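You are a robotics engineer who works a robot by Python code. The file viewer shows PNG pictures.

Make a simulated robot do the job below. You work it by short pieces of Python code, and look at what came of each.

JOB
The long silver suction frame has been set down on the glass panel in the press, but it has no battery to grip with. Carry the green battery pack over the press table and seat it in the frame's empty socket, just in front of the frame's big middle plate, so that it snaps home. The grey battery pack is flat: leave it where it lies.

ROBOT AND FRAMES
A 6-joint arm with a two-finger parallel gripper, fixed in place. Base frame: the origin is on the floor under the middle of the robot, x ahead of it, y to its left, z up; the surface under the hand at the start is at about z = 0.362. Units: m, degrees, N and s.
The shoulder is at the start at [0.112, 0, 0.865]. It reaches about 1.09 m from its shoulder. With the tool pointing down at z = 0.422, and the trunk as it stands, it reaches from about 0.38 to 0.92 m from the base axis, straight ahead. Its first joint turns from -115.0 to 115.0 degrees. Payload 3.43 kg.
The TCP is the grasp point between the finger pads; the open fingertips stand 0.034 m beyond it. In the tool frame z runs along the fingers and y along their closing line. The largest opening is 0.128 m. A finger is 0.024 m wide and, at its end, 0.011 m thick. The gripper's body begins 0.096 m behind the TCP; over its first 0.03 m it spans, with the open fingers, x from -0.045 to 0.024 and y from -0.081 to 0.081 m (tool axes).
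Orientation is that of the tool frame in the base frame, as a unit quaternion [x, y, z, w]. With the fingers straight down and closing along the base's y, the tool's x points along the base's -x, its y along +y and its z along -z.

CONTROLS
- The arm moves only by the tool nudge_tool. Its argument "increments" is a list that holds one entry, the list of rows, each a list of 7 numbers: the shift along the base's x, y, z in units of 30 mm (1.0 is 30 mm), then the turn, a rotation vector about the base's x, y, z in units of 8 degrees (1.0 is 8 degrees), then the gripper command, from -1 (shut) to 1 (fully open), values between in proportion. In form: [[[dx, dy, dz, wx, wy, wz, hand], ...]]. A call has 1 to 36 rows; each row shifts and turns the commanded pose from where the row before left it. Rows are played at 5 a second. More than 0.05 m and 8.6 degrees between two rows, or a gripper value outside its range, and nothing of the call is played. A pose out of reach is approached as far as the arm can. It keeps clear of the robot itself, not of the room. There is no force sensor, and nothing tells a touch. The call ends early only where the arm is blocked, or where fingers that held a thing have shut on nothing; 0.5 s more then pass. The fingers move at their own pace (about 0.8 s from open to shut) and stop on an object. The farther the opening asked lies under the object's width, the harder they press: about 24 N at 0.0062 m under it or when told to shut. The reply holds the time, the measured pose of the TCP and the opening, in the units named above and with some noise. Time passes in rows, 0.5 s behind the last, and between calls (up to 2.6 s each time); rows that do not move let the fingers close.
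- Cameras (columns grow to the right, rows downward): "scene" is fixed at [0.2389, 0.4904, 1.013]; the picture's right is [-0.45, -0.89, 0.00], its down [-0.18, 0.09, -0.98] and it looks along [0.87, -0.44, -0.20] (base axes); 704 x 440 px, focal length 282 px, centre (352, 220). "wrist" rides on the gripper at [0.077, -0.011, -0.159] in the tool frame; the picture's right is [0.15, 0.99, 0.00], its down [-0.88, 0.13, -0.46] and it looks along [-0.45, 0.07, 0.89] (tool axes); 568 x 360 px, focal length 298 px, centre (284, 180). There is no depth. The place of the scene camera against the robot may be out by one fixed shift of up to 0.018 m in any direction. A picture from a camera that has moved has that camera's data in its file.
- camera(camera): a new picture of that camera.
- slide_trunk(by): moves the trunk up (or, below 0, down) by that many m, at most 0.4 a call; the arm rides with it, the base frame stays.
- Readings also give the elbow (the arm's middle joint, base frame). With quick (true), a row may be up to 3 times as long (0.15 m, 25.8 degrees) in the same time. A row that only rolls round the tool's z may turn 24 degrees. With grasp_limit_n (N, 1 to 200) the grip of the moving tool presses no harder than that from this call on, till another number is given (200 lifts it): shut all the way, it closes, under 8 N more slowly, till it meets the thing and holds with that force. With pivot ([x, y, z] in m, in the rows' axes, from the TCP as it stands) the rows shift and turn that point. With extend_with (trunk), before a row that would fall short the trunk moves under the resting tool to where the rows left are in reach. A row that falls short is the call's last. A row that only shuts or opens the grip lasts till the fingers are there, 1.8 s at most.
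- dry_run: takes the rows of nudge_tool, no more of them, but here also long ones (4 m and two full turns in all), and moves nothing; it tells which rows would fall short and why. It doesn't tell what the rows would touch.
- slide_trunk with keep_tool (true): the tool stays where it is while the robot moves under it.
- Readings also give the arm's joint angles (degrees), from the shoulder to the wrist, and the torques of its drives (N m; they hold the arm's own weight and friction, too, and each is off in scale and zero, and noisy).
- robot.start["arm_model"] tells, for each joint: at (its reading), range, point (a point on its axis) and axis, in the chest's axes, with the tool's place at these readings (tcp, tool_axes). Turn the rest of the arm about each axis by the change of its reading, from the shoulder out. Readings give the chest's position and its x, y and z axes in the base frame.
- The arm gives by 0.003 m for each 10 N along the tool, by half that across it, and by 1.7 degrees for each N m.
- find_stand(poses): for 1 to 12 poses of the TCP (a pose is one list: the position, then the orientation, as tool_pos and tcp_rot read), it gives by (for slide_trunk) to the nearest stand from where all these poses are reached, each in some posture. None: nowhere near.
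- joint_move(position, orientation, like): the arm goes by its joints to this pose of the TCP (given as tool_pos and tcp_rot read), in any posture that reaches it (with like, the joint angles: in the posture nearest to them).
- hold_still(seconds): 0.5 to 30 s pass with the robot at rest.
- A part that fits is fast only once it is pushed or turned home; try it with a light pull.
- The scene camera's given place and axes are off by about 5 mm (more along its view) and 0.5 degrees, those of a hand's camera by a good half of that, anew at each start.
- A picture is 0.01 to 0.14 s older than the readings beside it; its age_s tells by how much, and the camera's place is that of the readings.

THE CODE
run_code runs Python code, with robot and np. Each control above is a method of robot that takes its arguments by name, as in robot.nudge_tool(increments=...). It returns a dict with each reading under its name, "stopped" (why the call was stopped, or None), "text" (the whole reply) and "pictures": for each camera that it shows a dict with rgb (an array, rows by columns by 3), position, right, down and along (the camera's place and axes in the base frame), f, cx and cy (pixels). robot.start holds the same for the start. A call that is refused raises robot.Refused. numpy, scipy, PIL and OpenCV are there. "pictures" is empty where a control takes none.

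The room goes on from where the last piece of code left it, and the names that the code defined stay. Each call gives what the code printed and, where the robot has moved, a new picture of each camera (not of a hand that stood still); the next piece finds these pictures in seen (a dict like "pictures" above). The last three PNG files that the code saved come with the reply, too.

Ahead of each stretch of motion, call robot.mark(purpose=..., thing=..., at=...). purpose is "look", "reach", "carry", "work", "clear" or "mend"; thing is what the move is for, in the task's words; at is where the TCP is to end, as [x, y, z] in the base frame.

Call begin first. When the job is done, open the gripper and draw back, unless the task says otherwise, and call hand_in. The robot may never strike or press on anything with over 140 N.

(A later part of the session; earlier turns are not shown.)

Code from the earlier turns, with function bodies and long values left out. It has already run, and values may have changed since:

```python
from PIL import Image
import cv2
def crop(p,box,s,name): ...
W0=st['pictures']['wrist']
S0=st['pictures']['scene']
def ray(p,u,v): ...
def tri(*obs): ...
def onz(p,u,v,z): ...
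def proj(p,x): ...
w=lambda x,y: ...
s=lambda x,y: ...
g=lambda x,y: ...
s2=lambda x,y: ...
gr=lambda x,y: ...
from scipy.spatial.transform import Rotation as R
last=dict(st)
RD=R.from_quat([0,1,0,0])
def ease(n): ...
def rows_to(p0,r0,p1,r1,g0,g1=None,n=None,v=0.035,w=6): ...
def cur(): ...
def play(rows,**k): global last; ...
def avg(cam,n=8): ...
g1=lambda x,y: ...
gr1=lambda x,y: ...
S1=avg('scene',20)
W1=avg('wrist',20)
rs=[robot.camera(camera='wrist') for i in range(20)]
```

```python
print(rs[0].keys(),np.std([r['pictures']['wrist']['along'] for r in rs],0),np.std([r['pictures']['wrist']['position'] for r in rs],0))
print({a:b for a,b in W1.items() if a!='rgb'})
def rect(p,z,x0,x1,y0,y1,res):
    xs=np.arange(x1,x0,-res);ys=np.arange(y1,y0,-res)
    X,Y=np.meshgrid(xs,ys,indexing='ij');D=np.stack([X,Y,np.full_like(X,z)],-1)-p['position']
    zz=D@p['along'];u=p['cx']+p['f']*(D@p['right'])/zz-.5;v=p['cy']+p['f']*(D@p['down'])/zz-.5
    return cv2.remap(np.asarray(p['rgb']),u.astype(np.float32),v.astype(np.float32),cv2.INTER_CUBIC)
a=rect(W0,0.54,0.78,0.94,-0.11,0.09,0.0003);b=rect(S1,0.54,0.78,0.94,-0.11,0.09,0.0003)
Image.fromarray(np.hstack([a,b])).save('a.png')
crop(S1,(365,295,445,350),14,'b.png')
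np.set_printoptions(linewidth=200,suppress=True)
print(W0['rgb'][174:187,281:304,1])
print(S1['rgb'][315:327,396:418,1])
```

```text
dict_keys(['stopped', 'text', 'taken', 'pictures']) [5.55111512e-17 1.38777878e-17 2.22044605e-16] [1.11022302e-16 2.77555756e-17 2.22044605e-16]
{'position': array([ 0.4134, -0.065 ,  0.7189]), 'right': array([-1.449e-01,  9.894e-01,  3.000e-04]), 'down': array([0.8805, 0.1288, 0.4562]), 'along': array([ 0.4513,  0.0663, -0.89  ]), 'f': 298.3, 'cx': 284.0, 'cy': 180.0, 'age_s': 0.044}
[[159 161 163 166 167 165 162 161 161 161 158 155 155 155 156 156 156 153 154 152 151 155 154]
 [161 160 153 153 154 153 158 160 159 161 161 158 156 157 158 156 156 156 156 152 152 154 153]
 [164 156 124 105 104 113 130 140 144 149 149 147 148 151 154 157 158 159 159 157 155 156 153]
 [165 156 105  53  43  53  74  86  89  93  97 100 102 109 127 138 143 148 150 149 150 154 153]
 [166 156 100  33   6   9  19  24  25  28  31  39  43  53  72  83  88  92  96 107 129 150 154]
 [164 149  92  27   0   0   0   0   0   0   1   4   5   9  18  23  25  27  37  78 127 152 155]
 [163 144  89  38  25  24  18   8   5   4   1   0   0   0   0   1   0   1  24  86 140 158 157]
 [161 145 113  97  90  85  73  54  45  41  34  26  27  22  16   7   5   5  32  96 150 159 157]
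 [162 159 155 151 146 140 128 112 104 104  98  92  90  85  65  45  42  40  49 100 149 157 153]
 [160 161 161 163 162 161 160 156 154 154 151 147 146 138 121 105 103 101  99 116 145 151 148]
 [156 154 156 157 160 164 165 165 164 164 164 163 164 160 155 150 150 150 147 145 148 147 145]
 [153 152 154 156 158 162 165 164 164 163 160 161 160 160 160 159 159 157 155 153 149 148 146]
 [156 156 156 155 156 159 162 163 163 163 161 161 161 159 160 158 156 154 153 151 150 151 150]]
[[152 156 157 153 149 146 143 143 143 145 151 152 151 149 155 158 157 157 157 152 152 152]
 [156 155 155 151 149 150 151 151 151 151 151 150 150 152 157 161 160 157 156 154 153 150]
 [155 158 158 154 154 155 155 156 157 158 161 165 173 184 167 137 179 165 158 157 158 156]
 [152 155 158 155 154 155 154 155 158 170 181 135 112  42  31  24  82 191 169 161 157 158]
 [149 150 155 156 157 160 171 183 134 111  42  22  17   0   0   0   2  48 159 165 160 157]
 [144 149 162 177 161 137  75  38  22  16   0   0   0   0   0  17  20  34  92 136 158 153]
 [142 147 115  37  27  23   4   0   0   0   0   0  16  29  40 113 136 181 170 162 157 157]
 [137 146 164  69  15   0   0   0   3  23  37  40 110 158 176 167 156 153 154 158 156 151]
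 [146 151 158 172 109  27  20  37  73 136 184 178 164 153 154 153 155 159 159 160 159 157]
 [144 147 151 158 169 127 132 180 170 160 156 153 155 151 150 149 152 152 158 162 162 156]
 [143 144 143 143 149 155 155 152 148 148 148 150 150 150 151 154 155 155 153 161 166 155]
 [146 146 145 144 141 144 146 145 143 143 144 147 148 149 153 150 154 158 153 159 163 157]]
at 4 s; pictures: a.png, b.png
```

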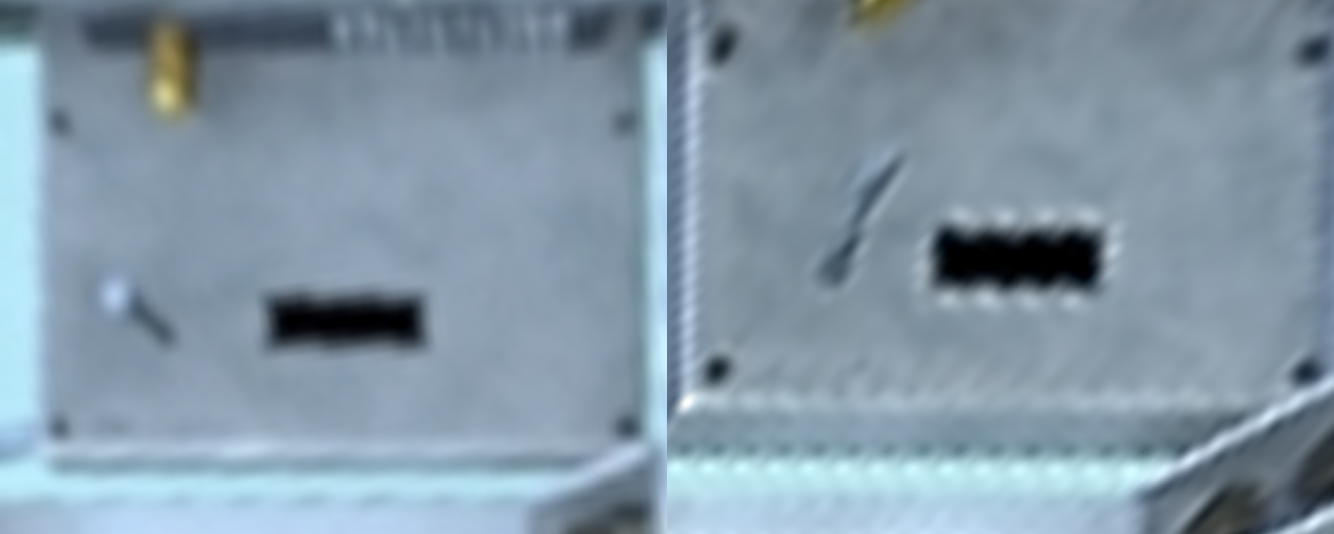

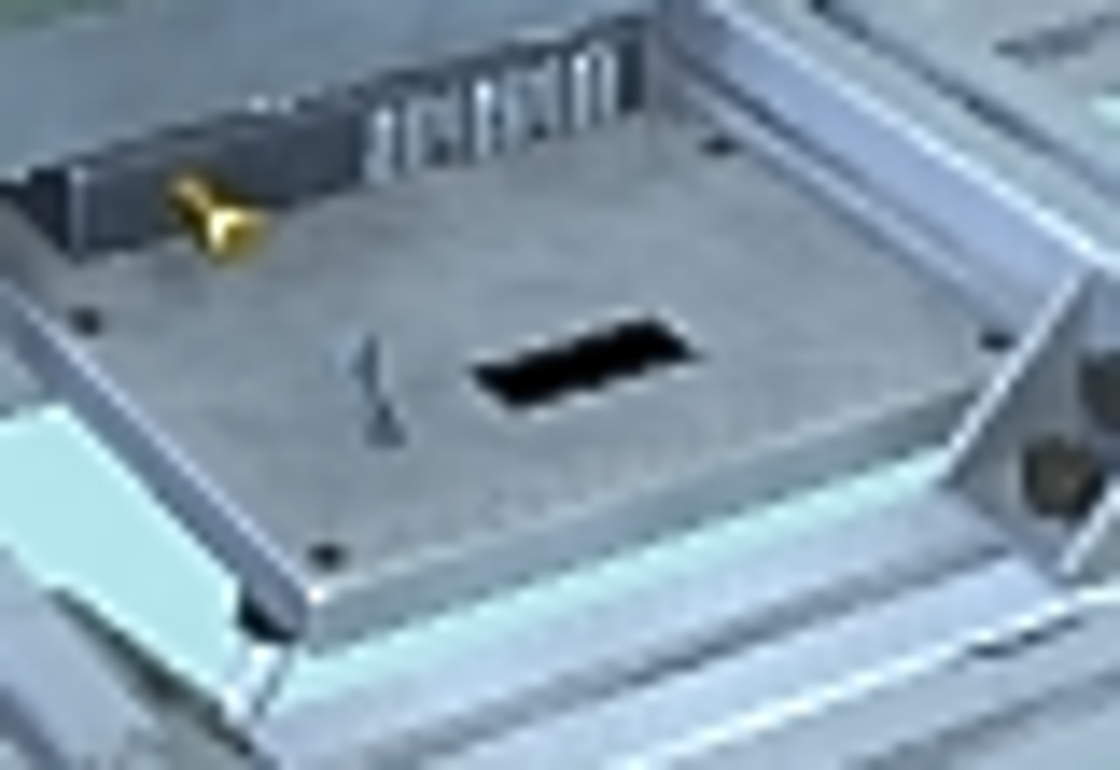

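```python
def grid(im,x0,x1,y0,y1,res,step=0.02):
    im=im.copy()
    for x in np.arange(np.ceil(x0/step)*step,x1,step):
        i=int(round((x1-x)/res)); cv2.line(im,(0,i),(12,i),(255,0,0)); cv2.putText(im,'%.3f'%x,(14,i+4),0,0.35,(255,0,0))
    for y in np.arange(np.ceil(y0/step)*step,y1,step):
        j=int(round((y1-y)/res)); cv2.line(im,(j,0),(j,12),(255,0,0)); cv2.putText(im,'%.2f'%y,(j-14,22),0,0.35,(255,0,0))
    return im
B=(0.45,0.66,-0.25,0.25,0.0004)
Image.fromarray(np.vstack([grid(rect(p,0.362,*B),*B) for p in (W0,W1)])).save('a.png')
Image.fromarray(np.vstack([grid(rect(p,0.362,0.45,0.72,-0.7,0.0,0.0006),0.45,0.72,-0.7,0.0,0.0006) for p in (W0,S0)])).save('b.png')
def match(pa,pb,z,x,y,hx,hy,res=0.0003,m=0.012):
    a=cv2.cvtColor(rect(pa,z,x-hx-m,x+hx+m,y-hy-m,y+hy+m,res),cv2.COLOR_RGB2GRAY).astype(np.float32)
    b=cv2.cvtColor(rect(pb,z,x-hx-m,x+hx+m,y-hy-m,y+hy+m,res),cv2.COLOR_RGB2GRAY).astype(np.float32)
    b=cv2.GaussianBlur(b**2.2,(0,0),0.002/res)**(1/2.2)
    k=int(round(m/res)); c=cv2.matchTemplate(a,b[k:-k,k:-k],cv2.TM_CCOEFF_NORMED)
    i,j=np.unravel_index(c.argmax(),c.shape)
    return round((k-i)*res*1000,1),round((k-j)*res*1000,1),round(float(c.max()),2)
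for z in (0.38,0.385,0.39,0.395):
    print(z,match(W0,W1,z,0.535,-0.052,0.033,0.021),match(W0,W1,z,0.535,0.157,0.03,0.02))
for z in (0.35,0.355,0.36,0.365,0.37):
    print(z,match(W0,W1,z,0.60,0.225,0.025,0.015))
```

```text
0.38 (np.float64(-4.8), np.float64(-4.5), 0.97) (np.float64(-4.8), np.float64(-8.1), 0.97)
0.385 (np.float64(-3.3), np.float64(-4.8), 0.97) (np.float64(-3.3), np.float64(-6.3), 0.97)
0.39 (np.float64(-1.5), np.float64(-4.8), 0.97) (np.float64(-1.5), np.float64(-4.5), 0.96)
0.395 (np.float64(0.3), np.float64(-4.8), 0.97) (np.float64(0.3), np.float64(1.2), 0.9)
0.35 (np.float64(-2.4), np.float64(-9.6), 0.73)
0.355 (np.float64(-1.2), np.float64(-8.4), 0.73)
0.36 (np.float64(0.6), np.float64(-6.9), 0.82)
0.365 (np.float64(0.3), np.float64(-5.7), 0.87)
0.37 (np.float64(-0.9), np.float64(-4.2), 0.89)
at 4 s; pictures: a.png, b.png
```

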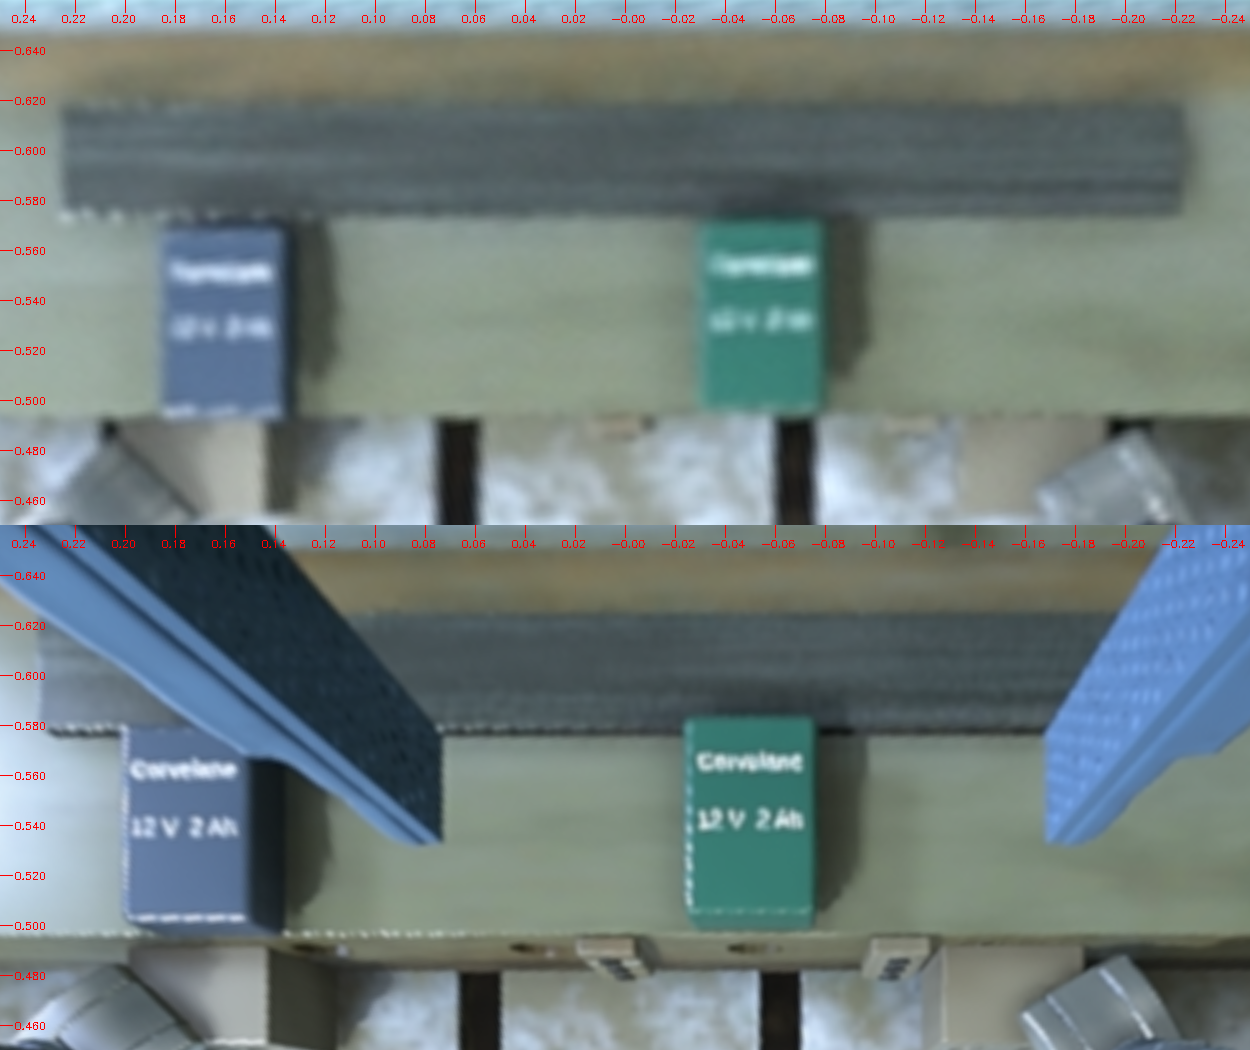

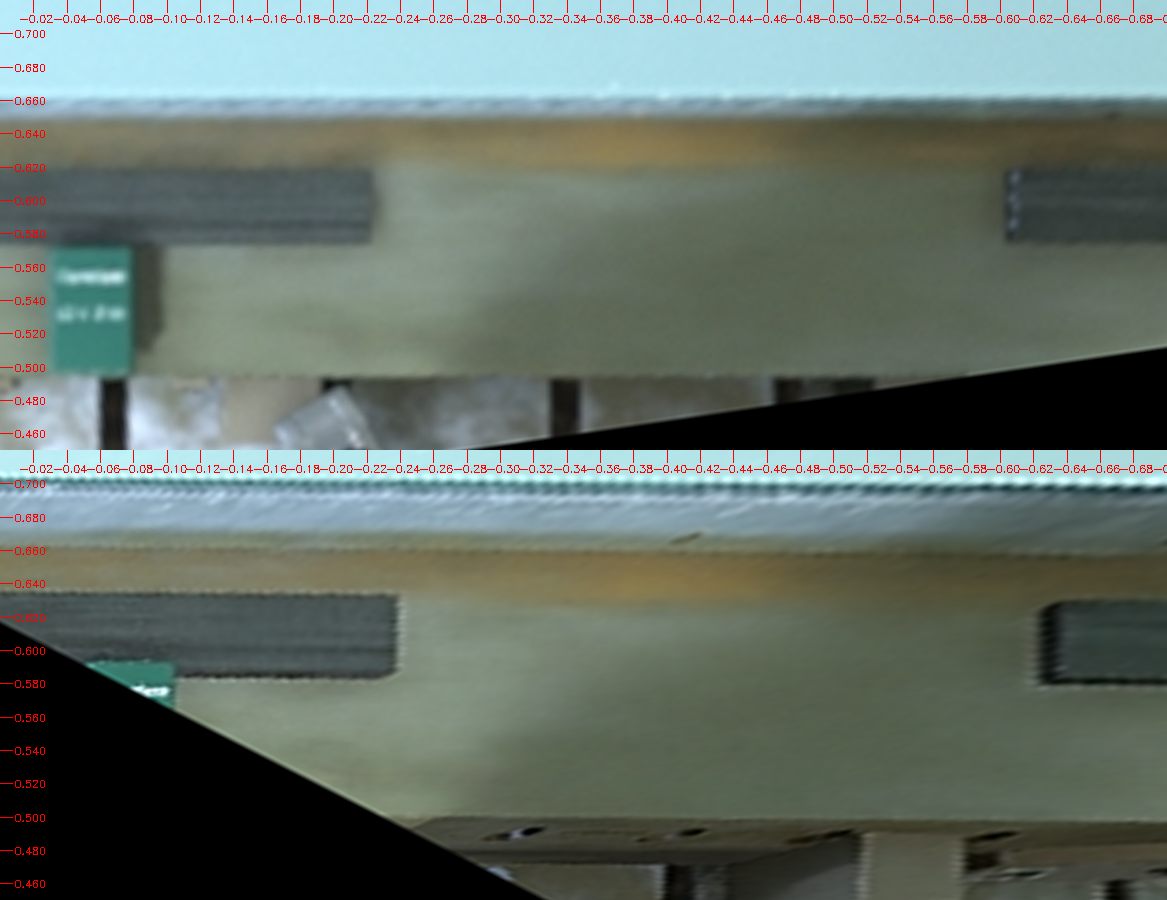

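```python
def enh(p,box,s,name,lo=10,hi=150,g=0.8):
    im=np.asarray(p['rgb'])[box[1]:box[3],box[0]:box[2]].astype(np.float32)
    im=im+1.2*(im-cv2.GaussianBlur(im,(0,0),1.0))
    im=cv2.resize(im,None,fx=s,fy=s,interpolation=cv2.INTER_LANCZOS4)
    Image.fromarray((np.clip((im-lo)/(hi-lo),0,1)**g*255).astype(np.uint8)).save(name)
enh(W1,(240,92,325,182),11,'a.png');enh(W1,(405,112,490,202),11,'b.png',0,130,0.6)
enh(S1,(478,420,522,440),24,'c.png',10,140)
```

```text
at 4 s; pictures: a.png, b.png, c.png
```

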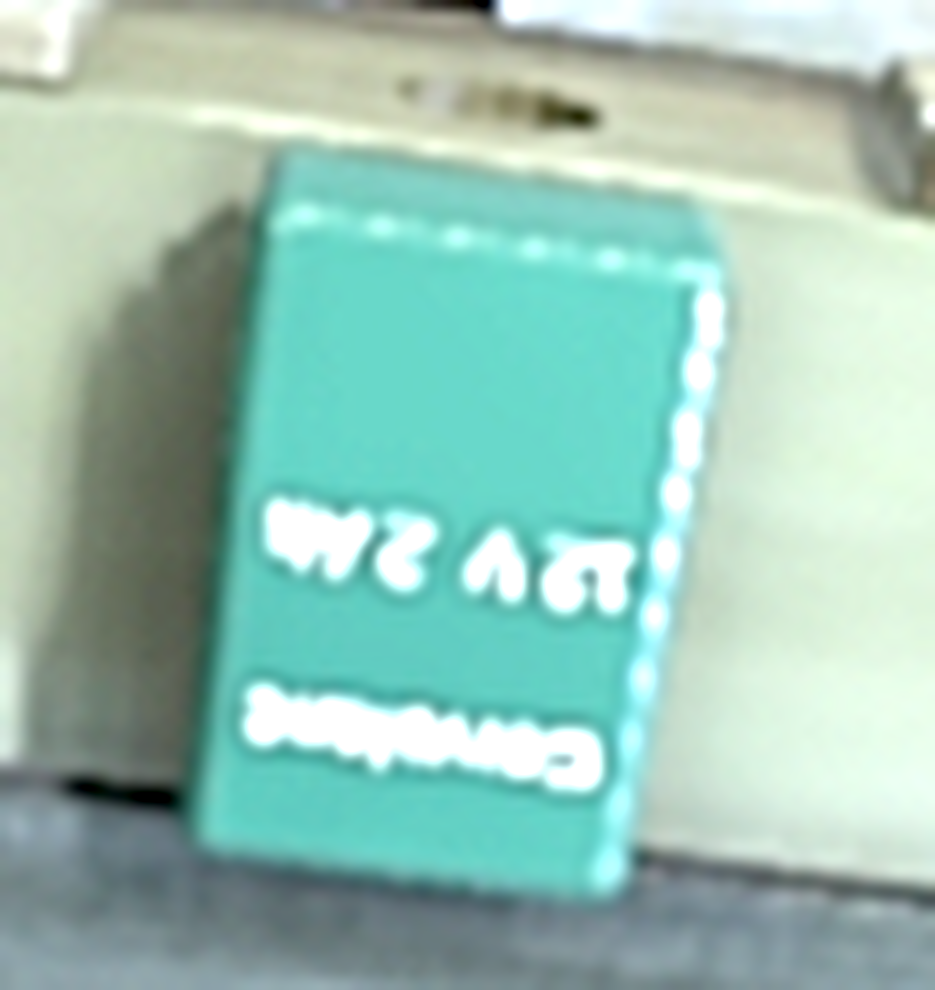

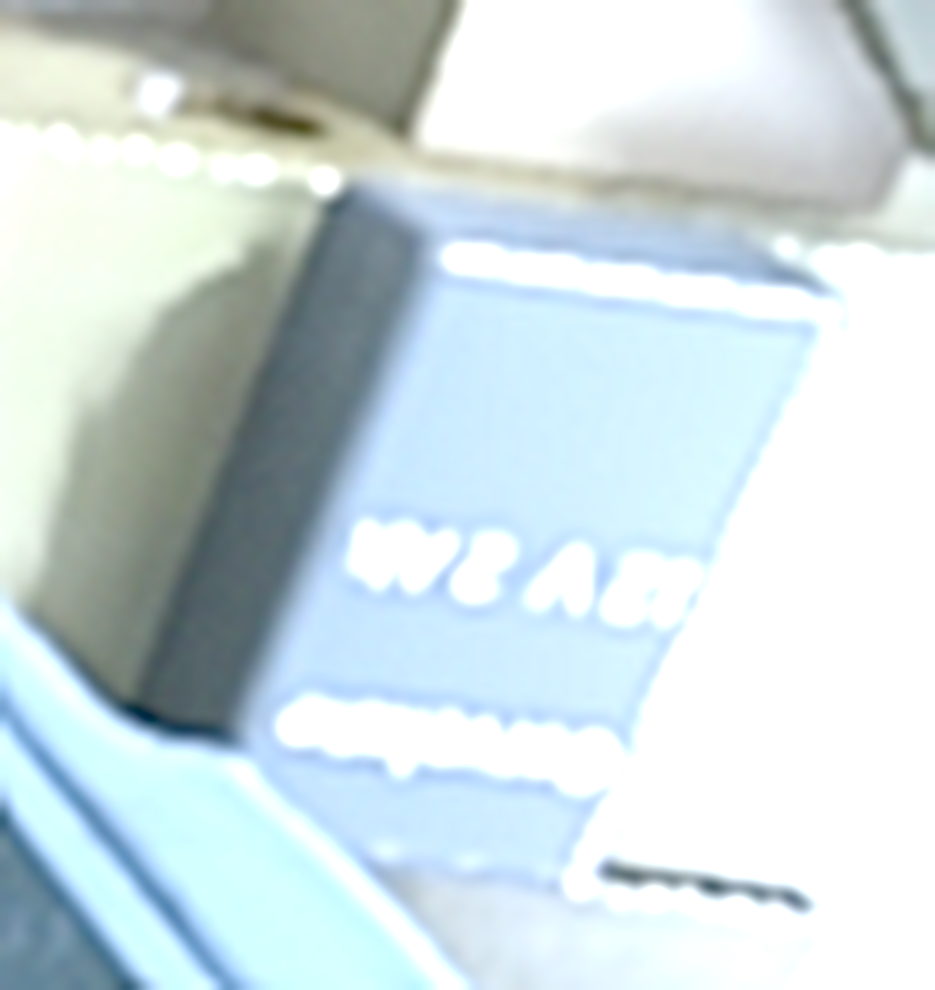

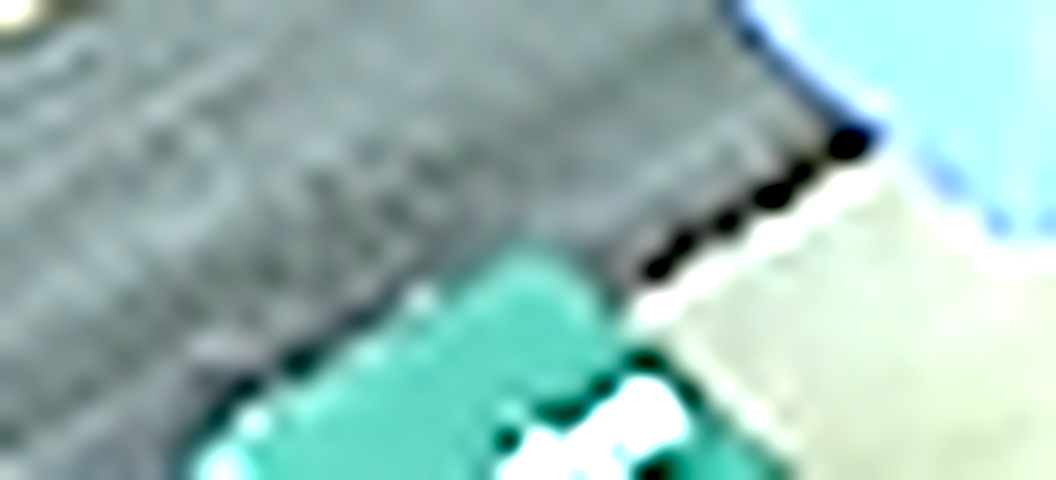

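```python
def enh2(p,box,s,name,lo,hi):
    im=np.asarray(p['rgb'])[box[1]:box[3],box[0]:box[2]].astype(np.float32)
    im=cv2.resize(im,None,fx=s,fy=s,interpolation=cv2.INTER_CUBIC)
    Image.fromarray((np.clip((im-lo)/(hi-lo),0,1)*255).astype(np.uint8)).save(name)
enh2(S1,(380,305,430,340),20,'a.png',110,190)
enh2(W0,(265,160,330,200),16,'b.png',120,200)
enh2(W0,(275,45,395,95),10,'c.png',30,130)
print('crossbar R end top',tri(w(190,62),s(1052,522)),tri(w(303,72),s(985,541)))
print('crossbar L end top',tri(w(890,165),s(518,712)),tri(w(990,178),s(420,738)))
print('big plate corners',tri(w(148,490),s(816,316)),tri(w(915,575),s(255,453)))
print('small plate corner',tri(w(710,243),s(582,648)))
```

```text
crossbar R end top (array([ 0.7489, -0.149 ,  0.5714]), [0.0099, 0.0099]) (array([ 0.7464, -0.1028,  0.5744]), [0.011, 0.011])
crossbar L end top (array([0.7579, 0.148 , 0.5571]), [0.0117, 0.0117]) (array([0.7583, 0.1924, 0.5584]), [0.0133, 0.0133])
big plate corners (array([ 0.9262, -0.1493,  0.6094]), [0.0057, 0.0057]) (array([0.9293, 0.1943, 0.603 ]), [0.0098, 0.0098])
small plate corner (array([0.8111, 0.083 , 0.5367]), [0.0087, 0.0087])
at 4 s; pictures: a.png, b.png, c.png
```

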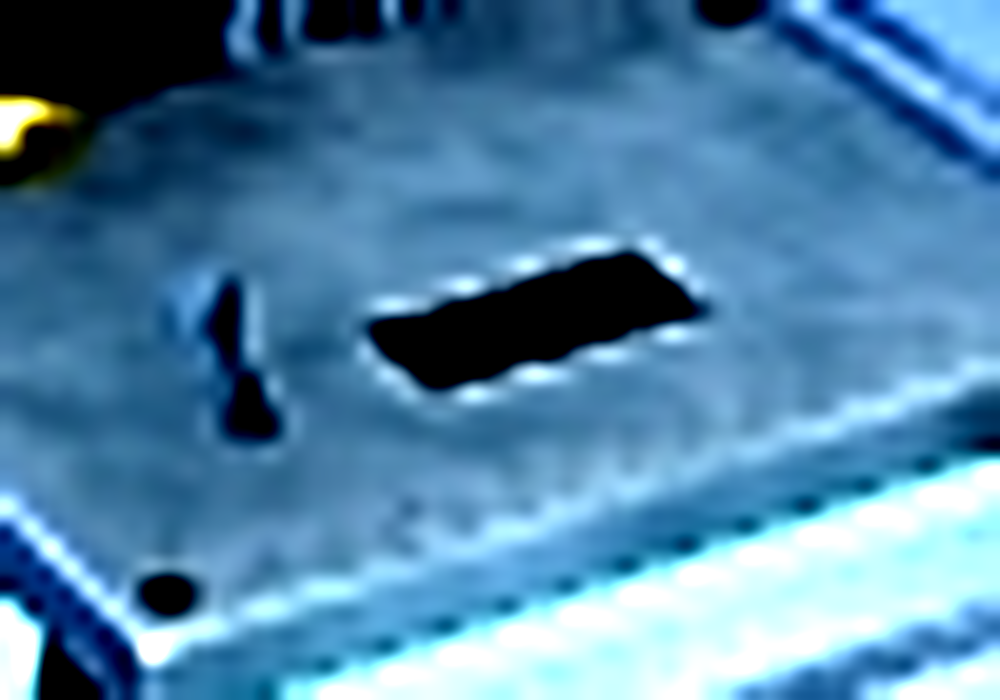

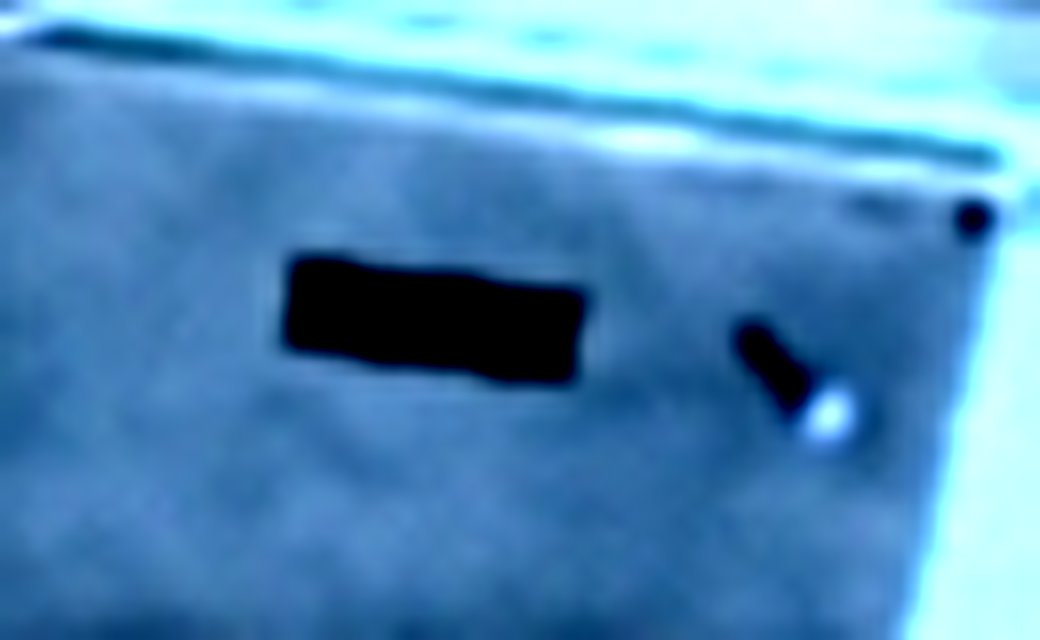

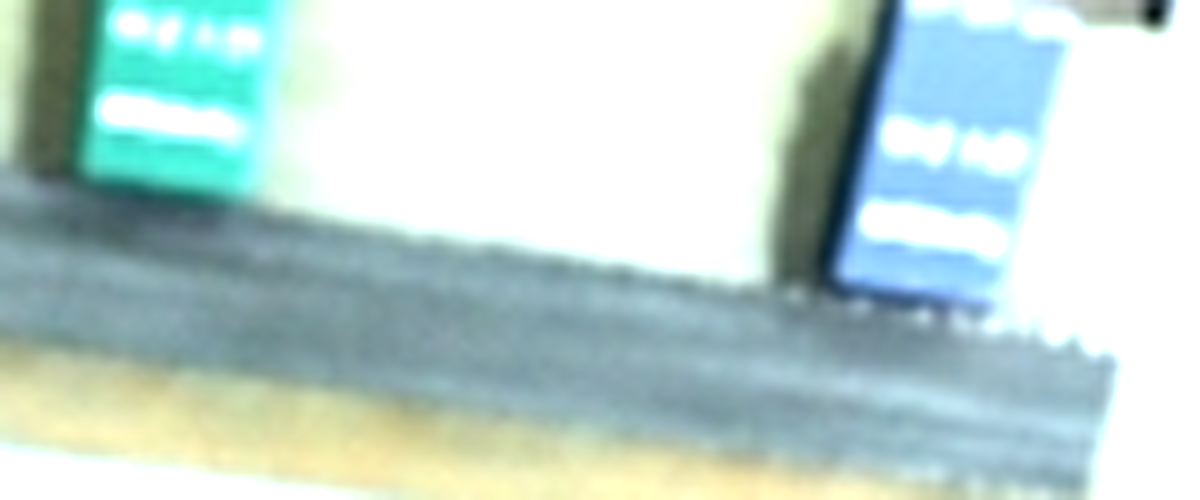

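```python
T1=(np.array(last['tool_pos']),R.from_quat(last['tcp_rot']))
G=lambda w_:w_/0.064-1
cmd=np.array([0.49,-0.055,0.56]);cmdR=RD
def go(p,rot=None,g0=-1,g1=None,pre=[],post=[],kw={},**k):
    global cmd,cmdR
    rot=cmdR if rot is None else rot
    rows=pre+rows_to(cmd,cmdR,p,rot,g0,g1,**k)+post
    r=play(rows,**kw);cmd=np.array(p,float);cmdR=rot
    if r['stopped']:print('STOPPED',r['stopped'])
    return r
robot.mark(purpose='reach',thing='green battery pack',at=[0.534,-0.051,0.445])
go([0.534,-0.051,0.445],g0=1,g1=G(0.08),v=0.028)
W2=avg('wrist',12);S2=avg('scene',8);T2=cur()
print({a:b for a,b in W2.items() if a!='rgb'})
crop(W2,(190,90,380,240),6,'a.png')
enh(W2,(458,110,568,250),7,'b.png',0,170,0.7)
```

```text
time: 5.7
tool_pos: [0.5345, -0.0508, 0.4445]
tcp_rot: [0.001, 1.0, -0.001, -0.005]
gripper_width: 0.0802
joint angles: [6.8, 49.1, 0.0, 125.2, -1.2, 6.1, -5.5]
joint torques: [-0.26, -26.16, -0.23, -3.98, 0.03, -0.14, 0.04]
elbow: [0.4557, -0.0419, 1.109]
joints allow a turn about the tool's z of: [180.0, -170.0]
trunk travel left (down, up): [-0.38, 0.41]
chest position: [0.1127, -0.001, 0.8659]
chest axes: [[1.0, 0.0, -0.0001], [0.0, 1.0, 0.0], [0.0001, 0.0, 1.0]]
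{'position': array([ 0.4594, -0.0614,  0.6038]), 'right': array([-0.1458,  0.9893,  0.0002]), 'down': array([0.8842, 0.1302, 0.4487]), 'along': array([ 0.4439,  0.0656, -0.8938]), 'f': 298.3, 'cx': 284.0, 'cy': 180.0, 'age_s': 0.029}
at 6 s; pictures: scene, wrist, a.png, b.png
```

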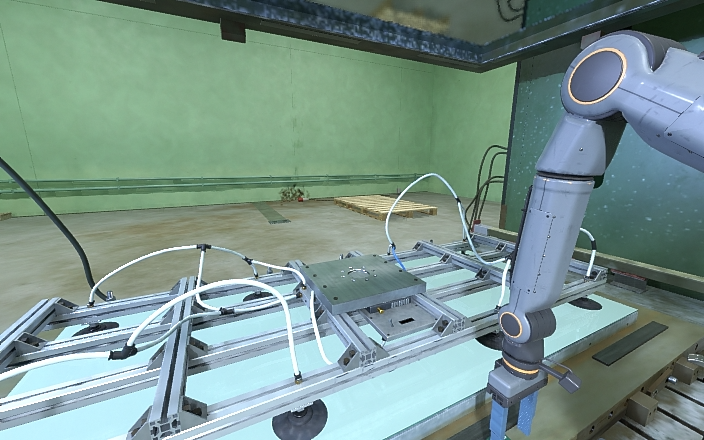

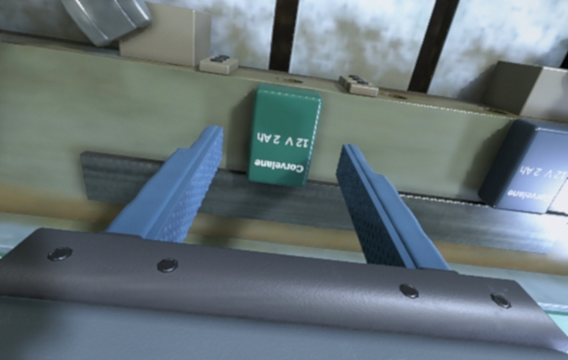

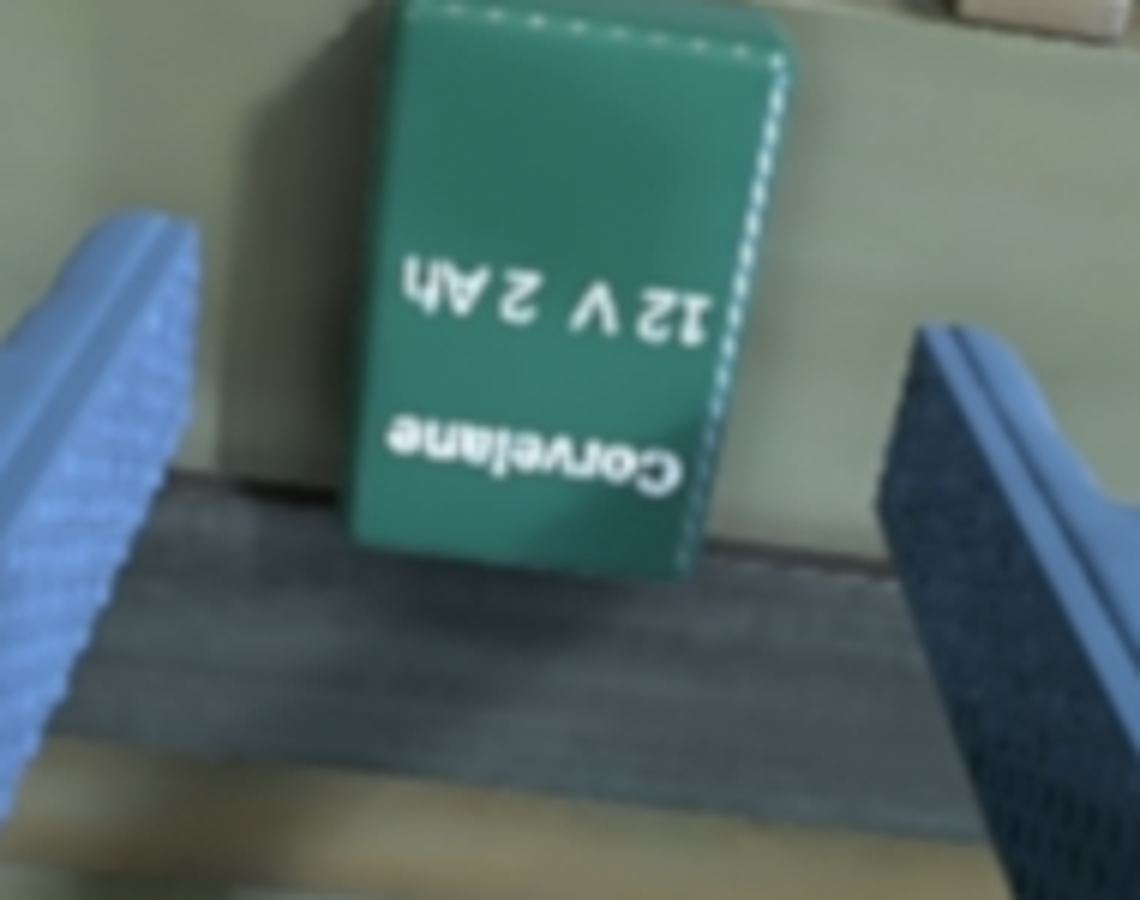

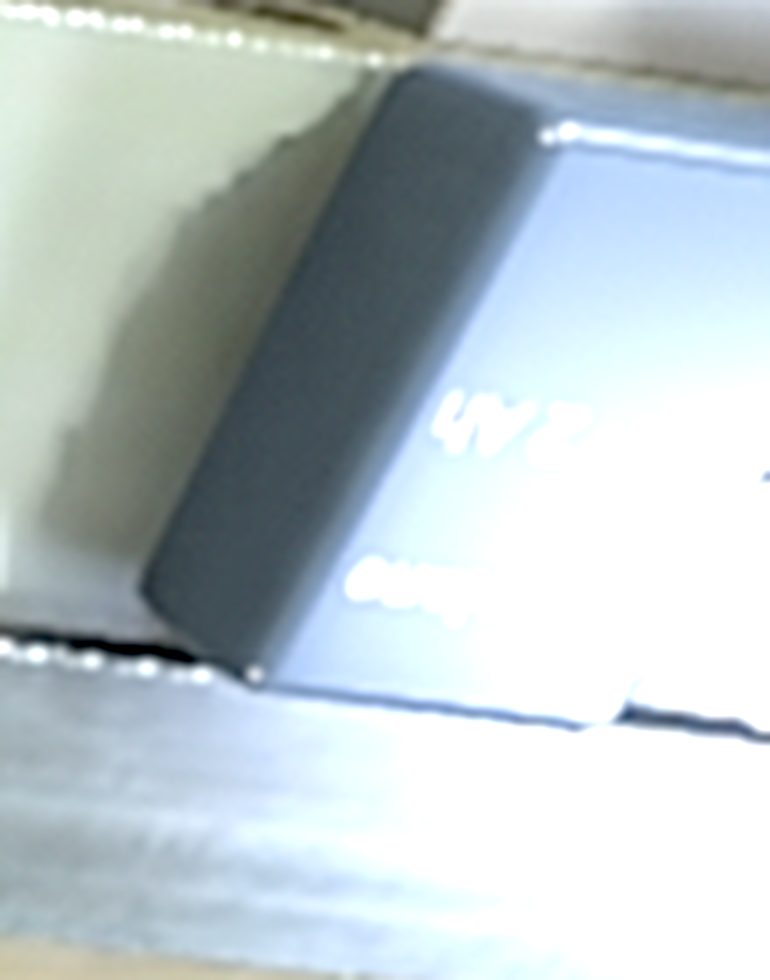

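```python
def match2(pa,pb,z,x,y,hx,hy,res=0.0002,m=0.008,bl=0.0005):
    a=cv2.cvtColor(rect(pa,z,x-hx-m,x+hx+m,y-hy-m,y+hy+m,res),cv2.COLOR_RGB2GRAY).astype(np.float32)
    b=cv2.cvtColor(rect(pb,z,x-hx-m,x+hx+m,y-hy-m,y+hy+m,res),cv2.COLOR_RGB2GRAY).astype(np.float32)
    b=cv2.GaussianBlur(b,(0,0),bl/res)
    a-=cv2.GaussianBlur(a,(0,0),0.004/res);b-=cv2.GaussianBlur(b,(0,0),0.004/res)
    k=int(round(m/res)); c=cv2.matchTemplate(a,b[k:-k,k:-k],cv2.TM_CCOEFF_NORMED)
    i,j=np.unravel_index(c.argmax(),c.shape)
    return round(float(k-i)*res*1000,1),round(float(k-j)*res*1000,1),round(float(c.max()),2)
for z in (0.375,0.38,0.385,0.39):
    print(z,match2(W1,W2,z,0.543,-0.051,0.018,0.02),match2(W1,W2,z,0.54,0.153,0.018,0.012))
B=(0.47,0.66,-0.25,0.25,0.0004)
Image.fromarray(np.vstack([grid(rect(p,0.362,*B),*B) for p in (W1,W2)])).save('a.png')
gr2=lambda x,y:(W2,458+x/7,110+y/7)
for z in (0.362,0.37,0.38,0.385,0.39):print(z,[onz(*gr2(*c),z) for c in [(405,65),(135,595),(548,135),(255,675)]])
crop(W2,(225,70,345,200),8,'b.png')
```

```text
0.375 (-0.2, 0.2, 0.92) (0.2, -4.0, 0.88)
0.38 (-0.4, 0.2, 0.93) (0.2, -2.2, 0.87)
0.385 (-0.4, 0.2, 0.94) (0.2, -0.4, 0.9)
0.39 (-0.4, 0.2, 0.94) (0.2, 1.0, 0.91)
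0.362 [array([0.4964, 0.137 , 0.362 ]), array([0.5687, 0.1366, 0.362 ]), array([0.5018, 0.158 , 0.362 ]), array([0.5782, 0.1581, 0.362 ])]
0.37 [array([0.4951, 0.1304, 0.37  ]), array([0.5651, 0.13  , 0.37  ]), array([0.5004, 0.1508, 0.37  ]), array([0.5742, 0.1508, 0.37  ])]
0.38 [array([0.4936, 0.1222, 0.38  ]), array([0.5606, 0.1218, 0.38  ]), array([0.4987, 0.1417, 0.38  ]), array([0.5693, 0.1417, 0.38  ])]
0.385 [array([0.4929, 0.1181, 0.385 ]), array([0.5583, 0.1177, 0.385 ]), array([0.4978, 0.1372, 0.385 ]), array([0.5669, 0.1372, 0.385 ])]
0.39 [array([0.4921, 0.114 , 0.39  ]), array([0.5561, 0.1136, 0.39  ]), array([0.4969, 0.1326, 0.39  ]), array([0.5644, 0.1326, 0.39  ])]
at 6 s; pictures: a.png, b.png
```

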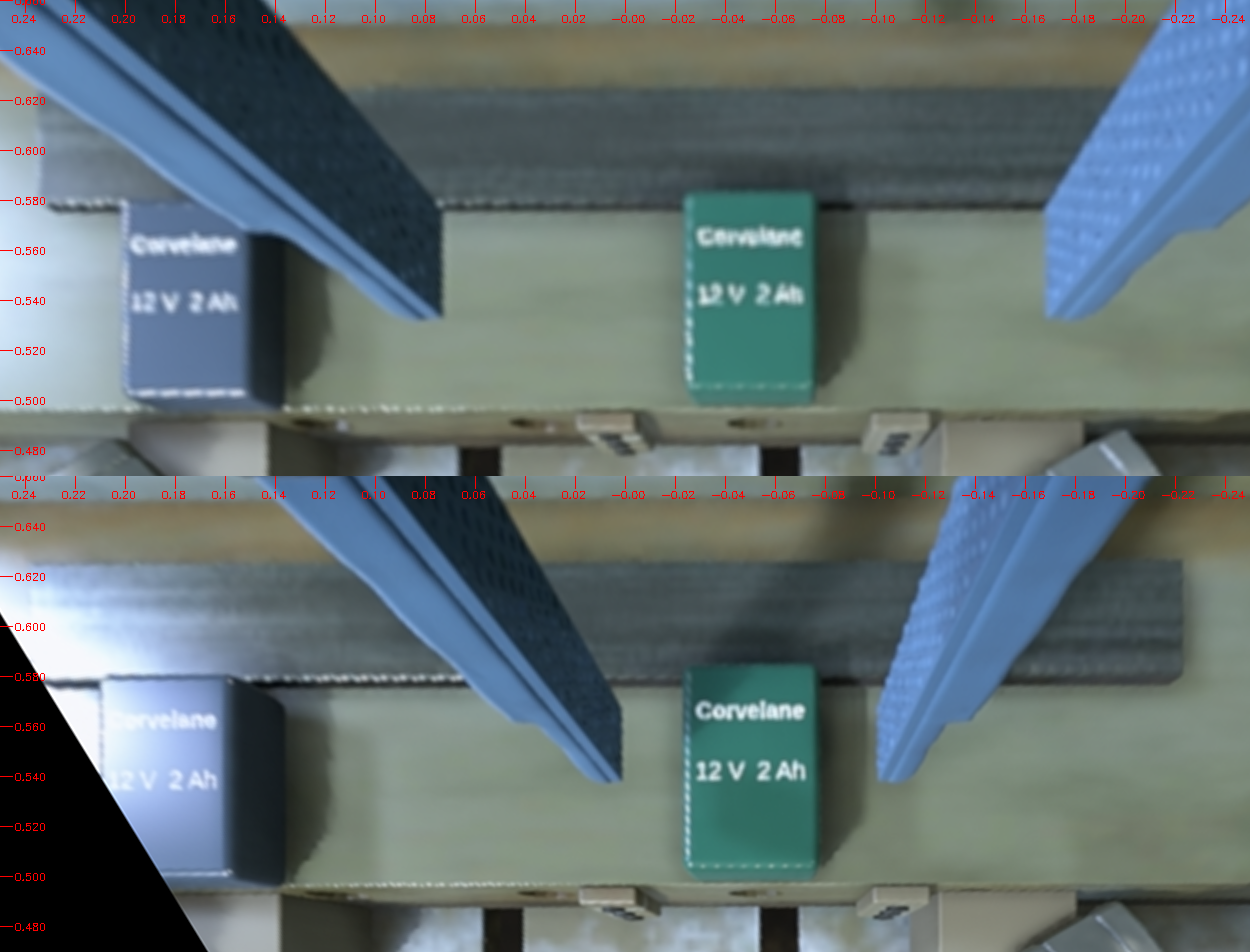

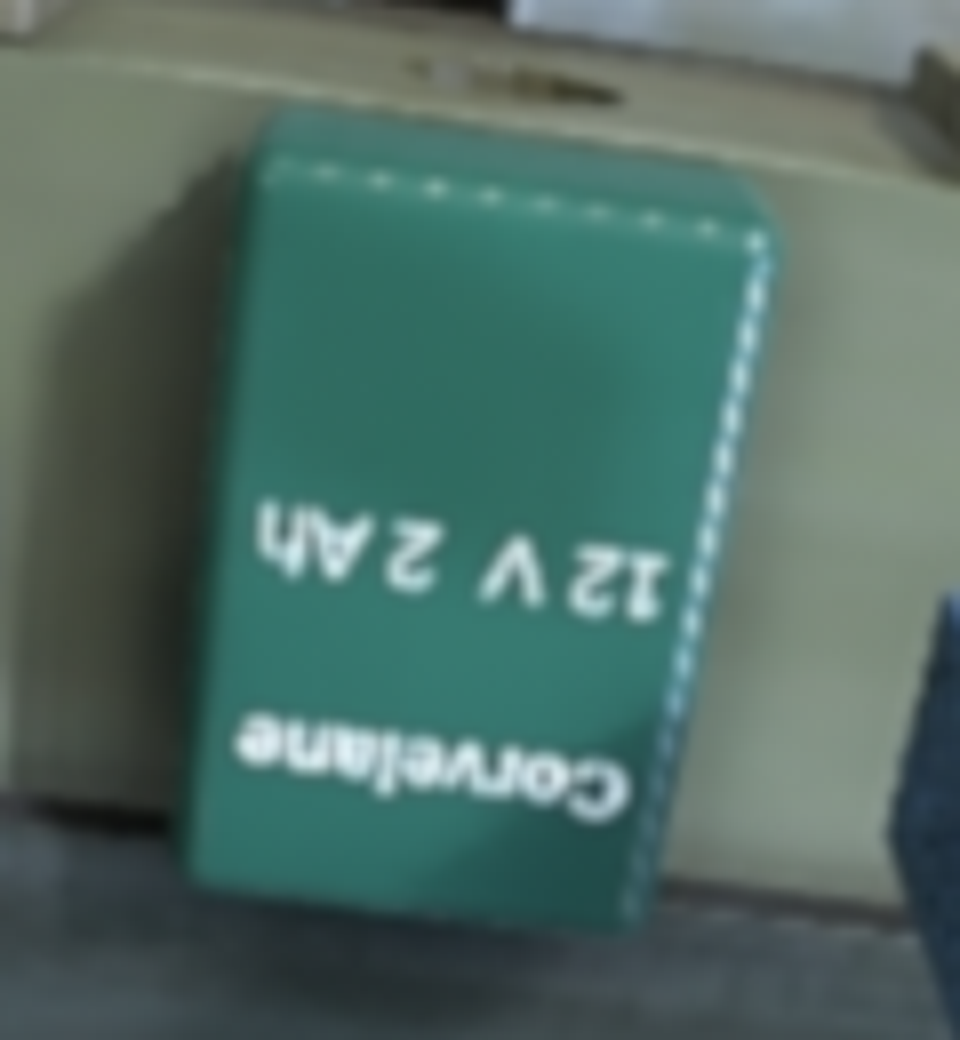

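```python
from scipy.spatial.transform import Slerp
from math import comb
def bez_rows(P,r0,r1,g0,g1=None,v=0.035,w=6,rs=(0,1)):
    g1=g0 if g1 is None else g1
    P=np.array(P,float);m=len(P)-1;t=np.linspace(0,1,400)
    C=sum(comb(m,i)*((1-t)**(m-i)*t**i)[:,None]*P[i] for i in range(m+1))
    s_=np.concatenate([[0],np.cumsum(np.linalg.norm(np.diff(C,axis=0),axis=1))])
    rv=(r1*r0.inv()).as_rotvec(degrees=True)
    n=int(max(2,np.ceil(max(s_[-1]/v,np.linalg.norm(rv)/w/(rs[1]-rs[0]))/0.75)));e=ease(n)
    Q=np.stack([np.interp(e*s_[-1],s_,C[:,k]) for k in range(3)],1)
    f=np.clip((e-rs[0])/(rs[1]-rs[0]),0,1)
    return [[*map(float,(Q[i+1]-Q[i])/0.03),*map(float,rv*(f[i+1]-f[i])/8),float(g0+(g1-g0)*e[i+1])] for i in range(n)]
tgt=[0.83,-0.005,0.63]
rows=bez_rows([cmd,[0.58,-0.03,0.68],tgt],RD,RD,G(0.08))
print(robot.dry_run(increments=[rows])['text'])
robot.mark(purpose='look',thing="frame's empty socket",at=tgt)
play(rows);cmd=np.array(tgt)
W3=avg('wrist',12);S3=avg('scene',8);T3=cur()
print({a:b for a,b in W3.items() if a!='rgb'})
crop(W3,(170,90,410,250),5,'a.png')
```

```text
every row is in reach
time: 9.4
tool_pos: [0.8299, -0.005, 0.6292]
tcp_rot: [0.001, 1.0, -0.001, -0.005]
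gripper_width: 0.0802
joint angles: [0.3, 51.7, 0.0, 74.2, -0.1, 54.6, -0.2]
joint torques: [-0.6, -34.65, -0.25, -14.83, 0.04, -0.14, 0.08]
elbow: [0.4691, -0.0042, 1.0924]
joints allow a turn about the tool's z of: [170.0, -170.0]
trunk travel left (down, up): [-0.38, 0.41]
chest position: [0.1127, -0.001, 0.8659]
chest axes: [[1.0, 0.0, -0.0001], [0.0, 1.0, 0.0], [0.0001, 0.0, 1.0]]
{'position': array([ 0.7534, -0.0151,  0.7891]), 'right': array([-0.1427,  0.9897, -0.0003]), 'down': array([0.8849, 0.1278, 0.4479]), 'along': array([ 0.4435,  0.0637, -0.8941]), 'f': 298.3, 'cx': 284.0, 'cy': 180.0, 'age_s': 0.044}
at 9 s; pictures: scene, wrist, a.png
```

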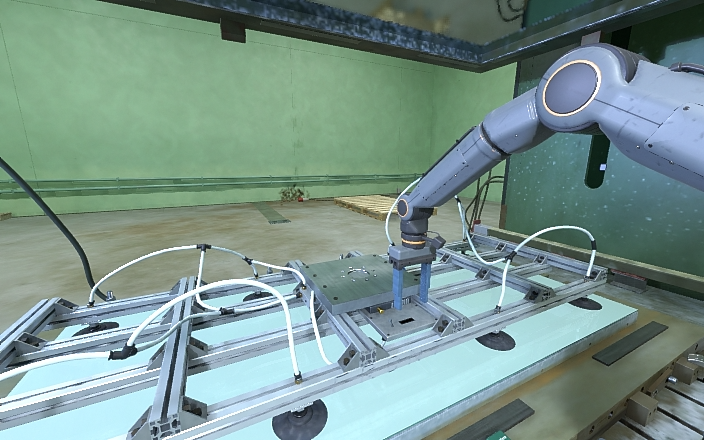

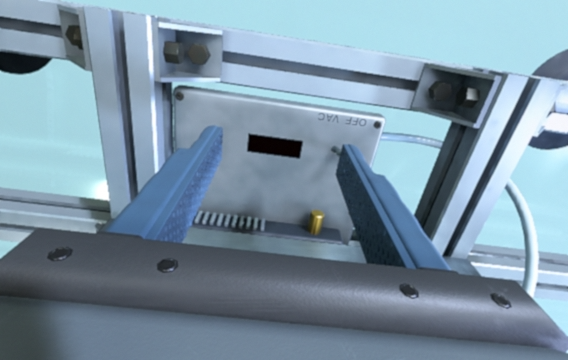

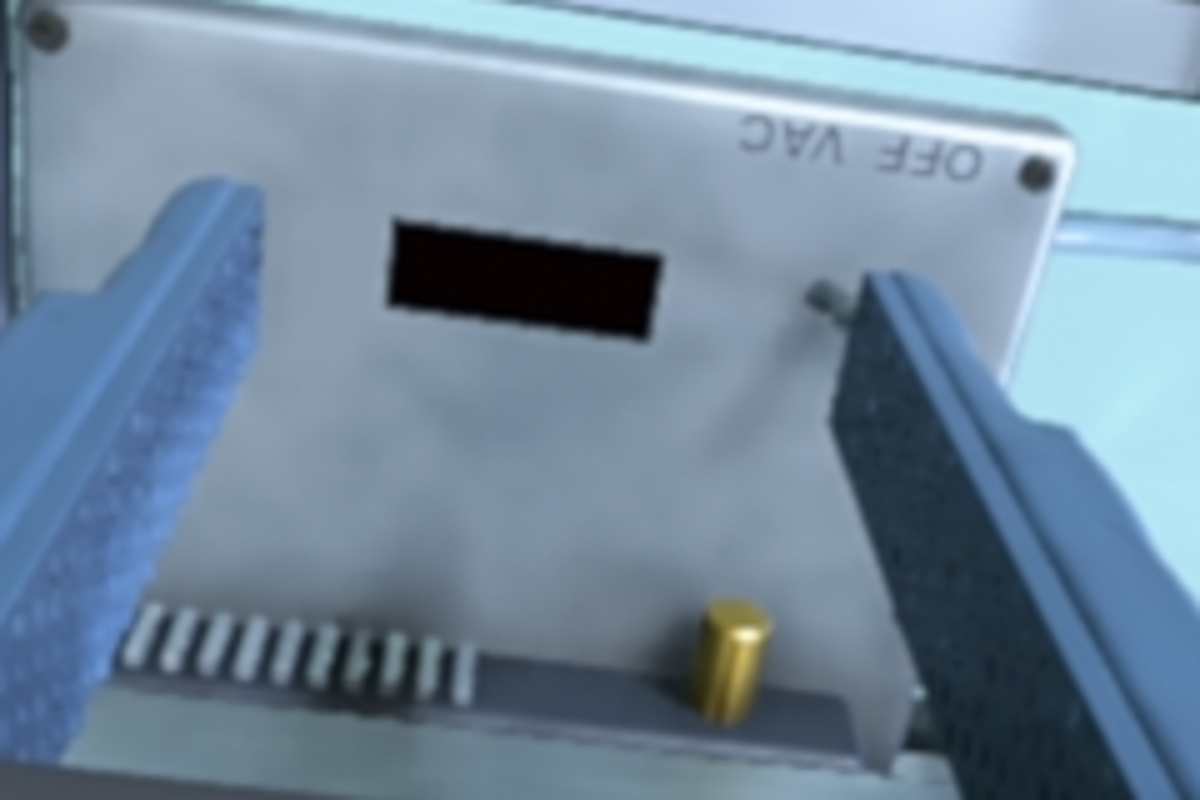

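```python
Image.fromarray(W3['rgb']).resize((1562,990),Image.BICUBIC).save('a.png')
enh2(W3,(238,125,312,168),14,'b.png',0,40)
crop(S1,(280,235,490,385),7,'c.png')
print(W3['rgb'][140:152:2,255:298:6])
```

```text
[[[ 8  1  1]
  [ 8  1  1]
  [ 8  1  1]
  [ 7  1  2]
  [ 4  0  2]
  [ 8  7 11]
  [34 38 44]
  [79 90 99]]

 [[ 8  1  1]
  [ 8  1  1]
  [ 9  1  1]
  [ 8  1  1]
  [ 8  1  1]
  [ 8  1  1]
  [ 6  1  2]
  [ 3  0  2]]

 [[ 8  1  1]
  [ 8  1  1]
  [ 8  1  1]
  [ 8  1  1]
  [ 8  2  1]
  [ 8  1  1]
  [ 8  1  1]
  [ 8  1  1]]

 [[ 9  1  1]
  [ 8  1  1]
  [ 8  1  1]
  [ 8  1  1]
  [ 8  1  1]
  [ 9  1  1]
  [ 8  1  1]
  [ 8  1  1]]

 [[ 8  1  1]
  [ 8  1  1]
  [ 8  1  1]
  [ 9  1  1]
  [ 8  1  1]
  [ 8  1  1]
  [ 8  1  1]
  [ 8  1  1]]

 [[ 3  0  3]
  [ 6  1  2]
  [ 8  1  1]
  [ 8  1  1]
  [ 8  1  1]
  [ 8  1  1]
  [ 9  2  1]
  [ 8  2  2]]]
at 9 s; pictures: a.png, b.png, c.png
```

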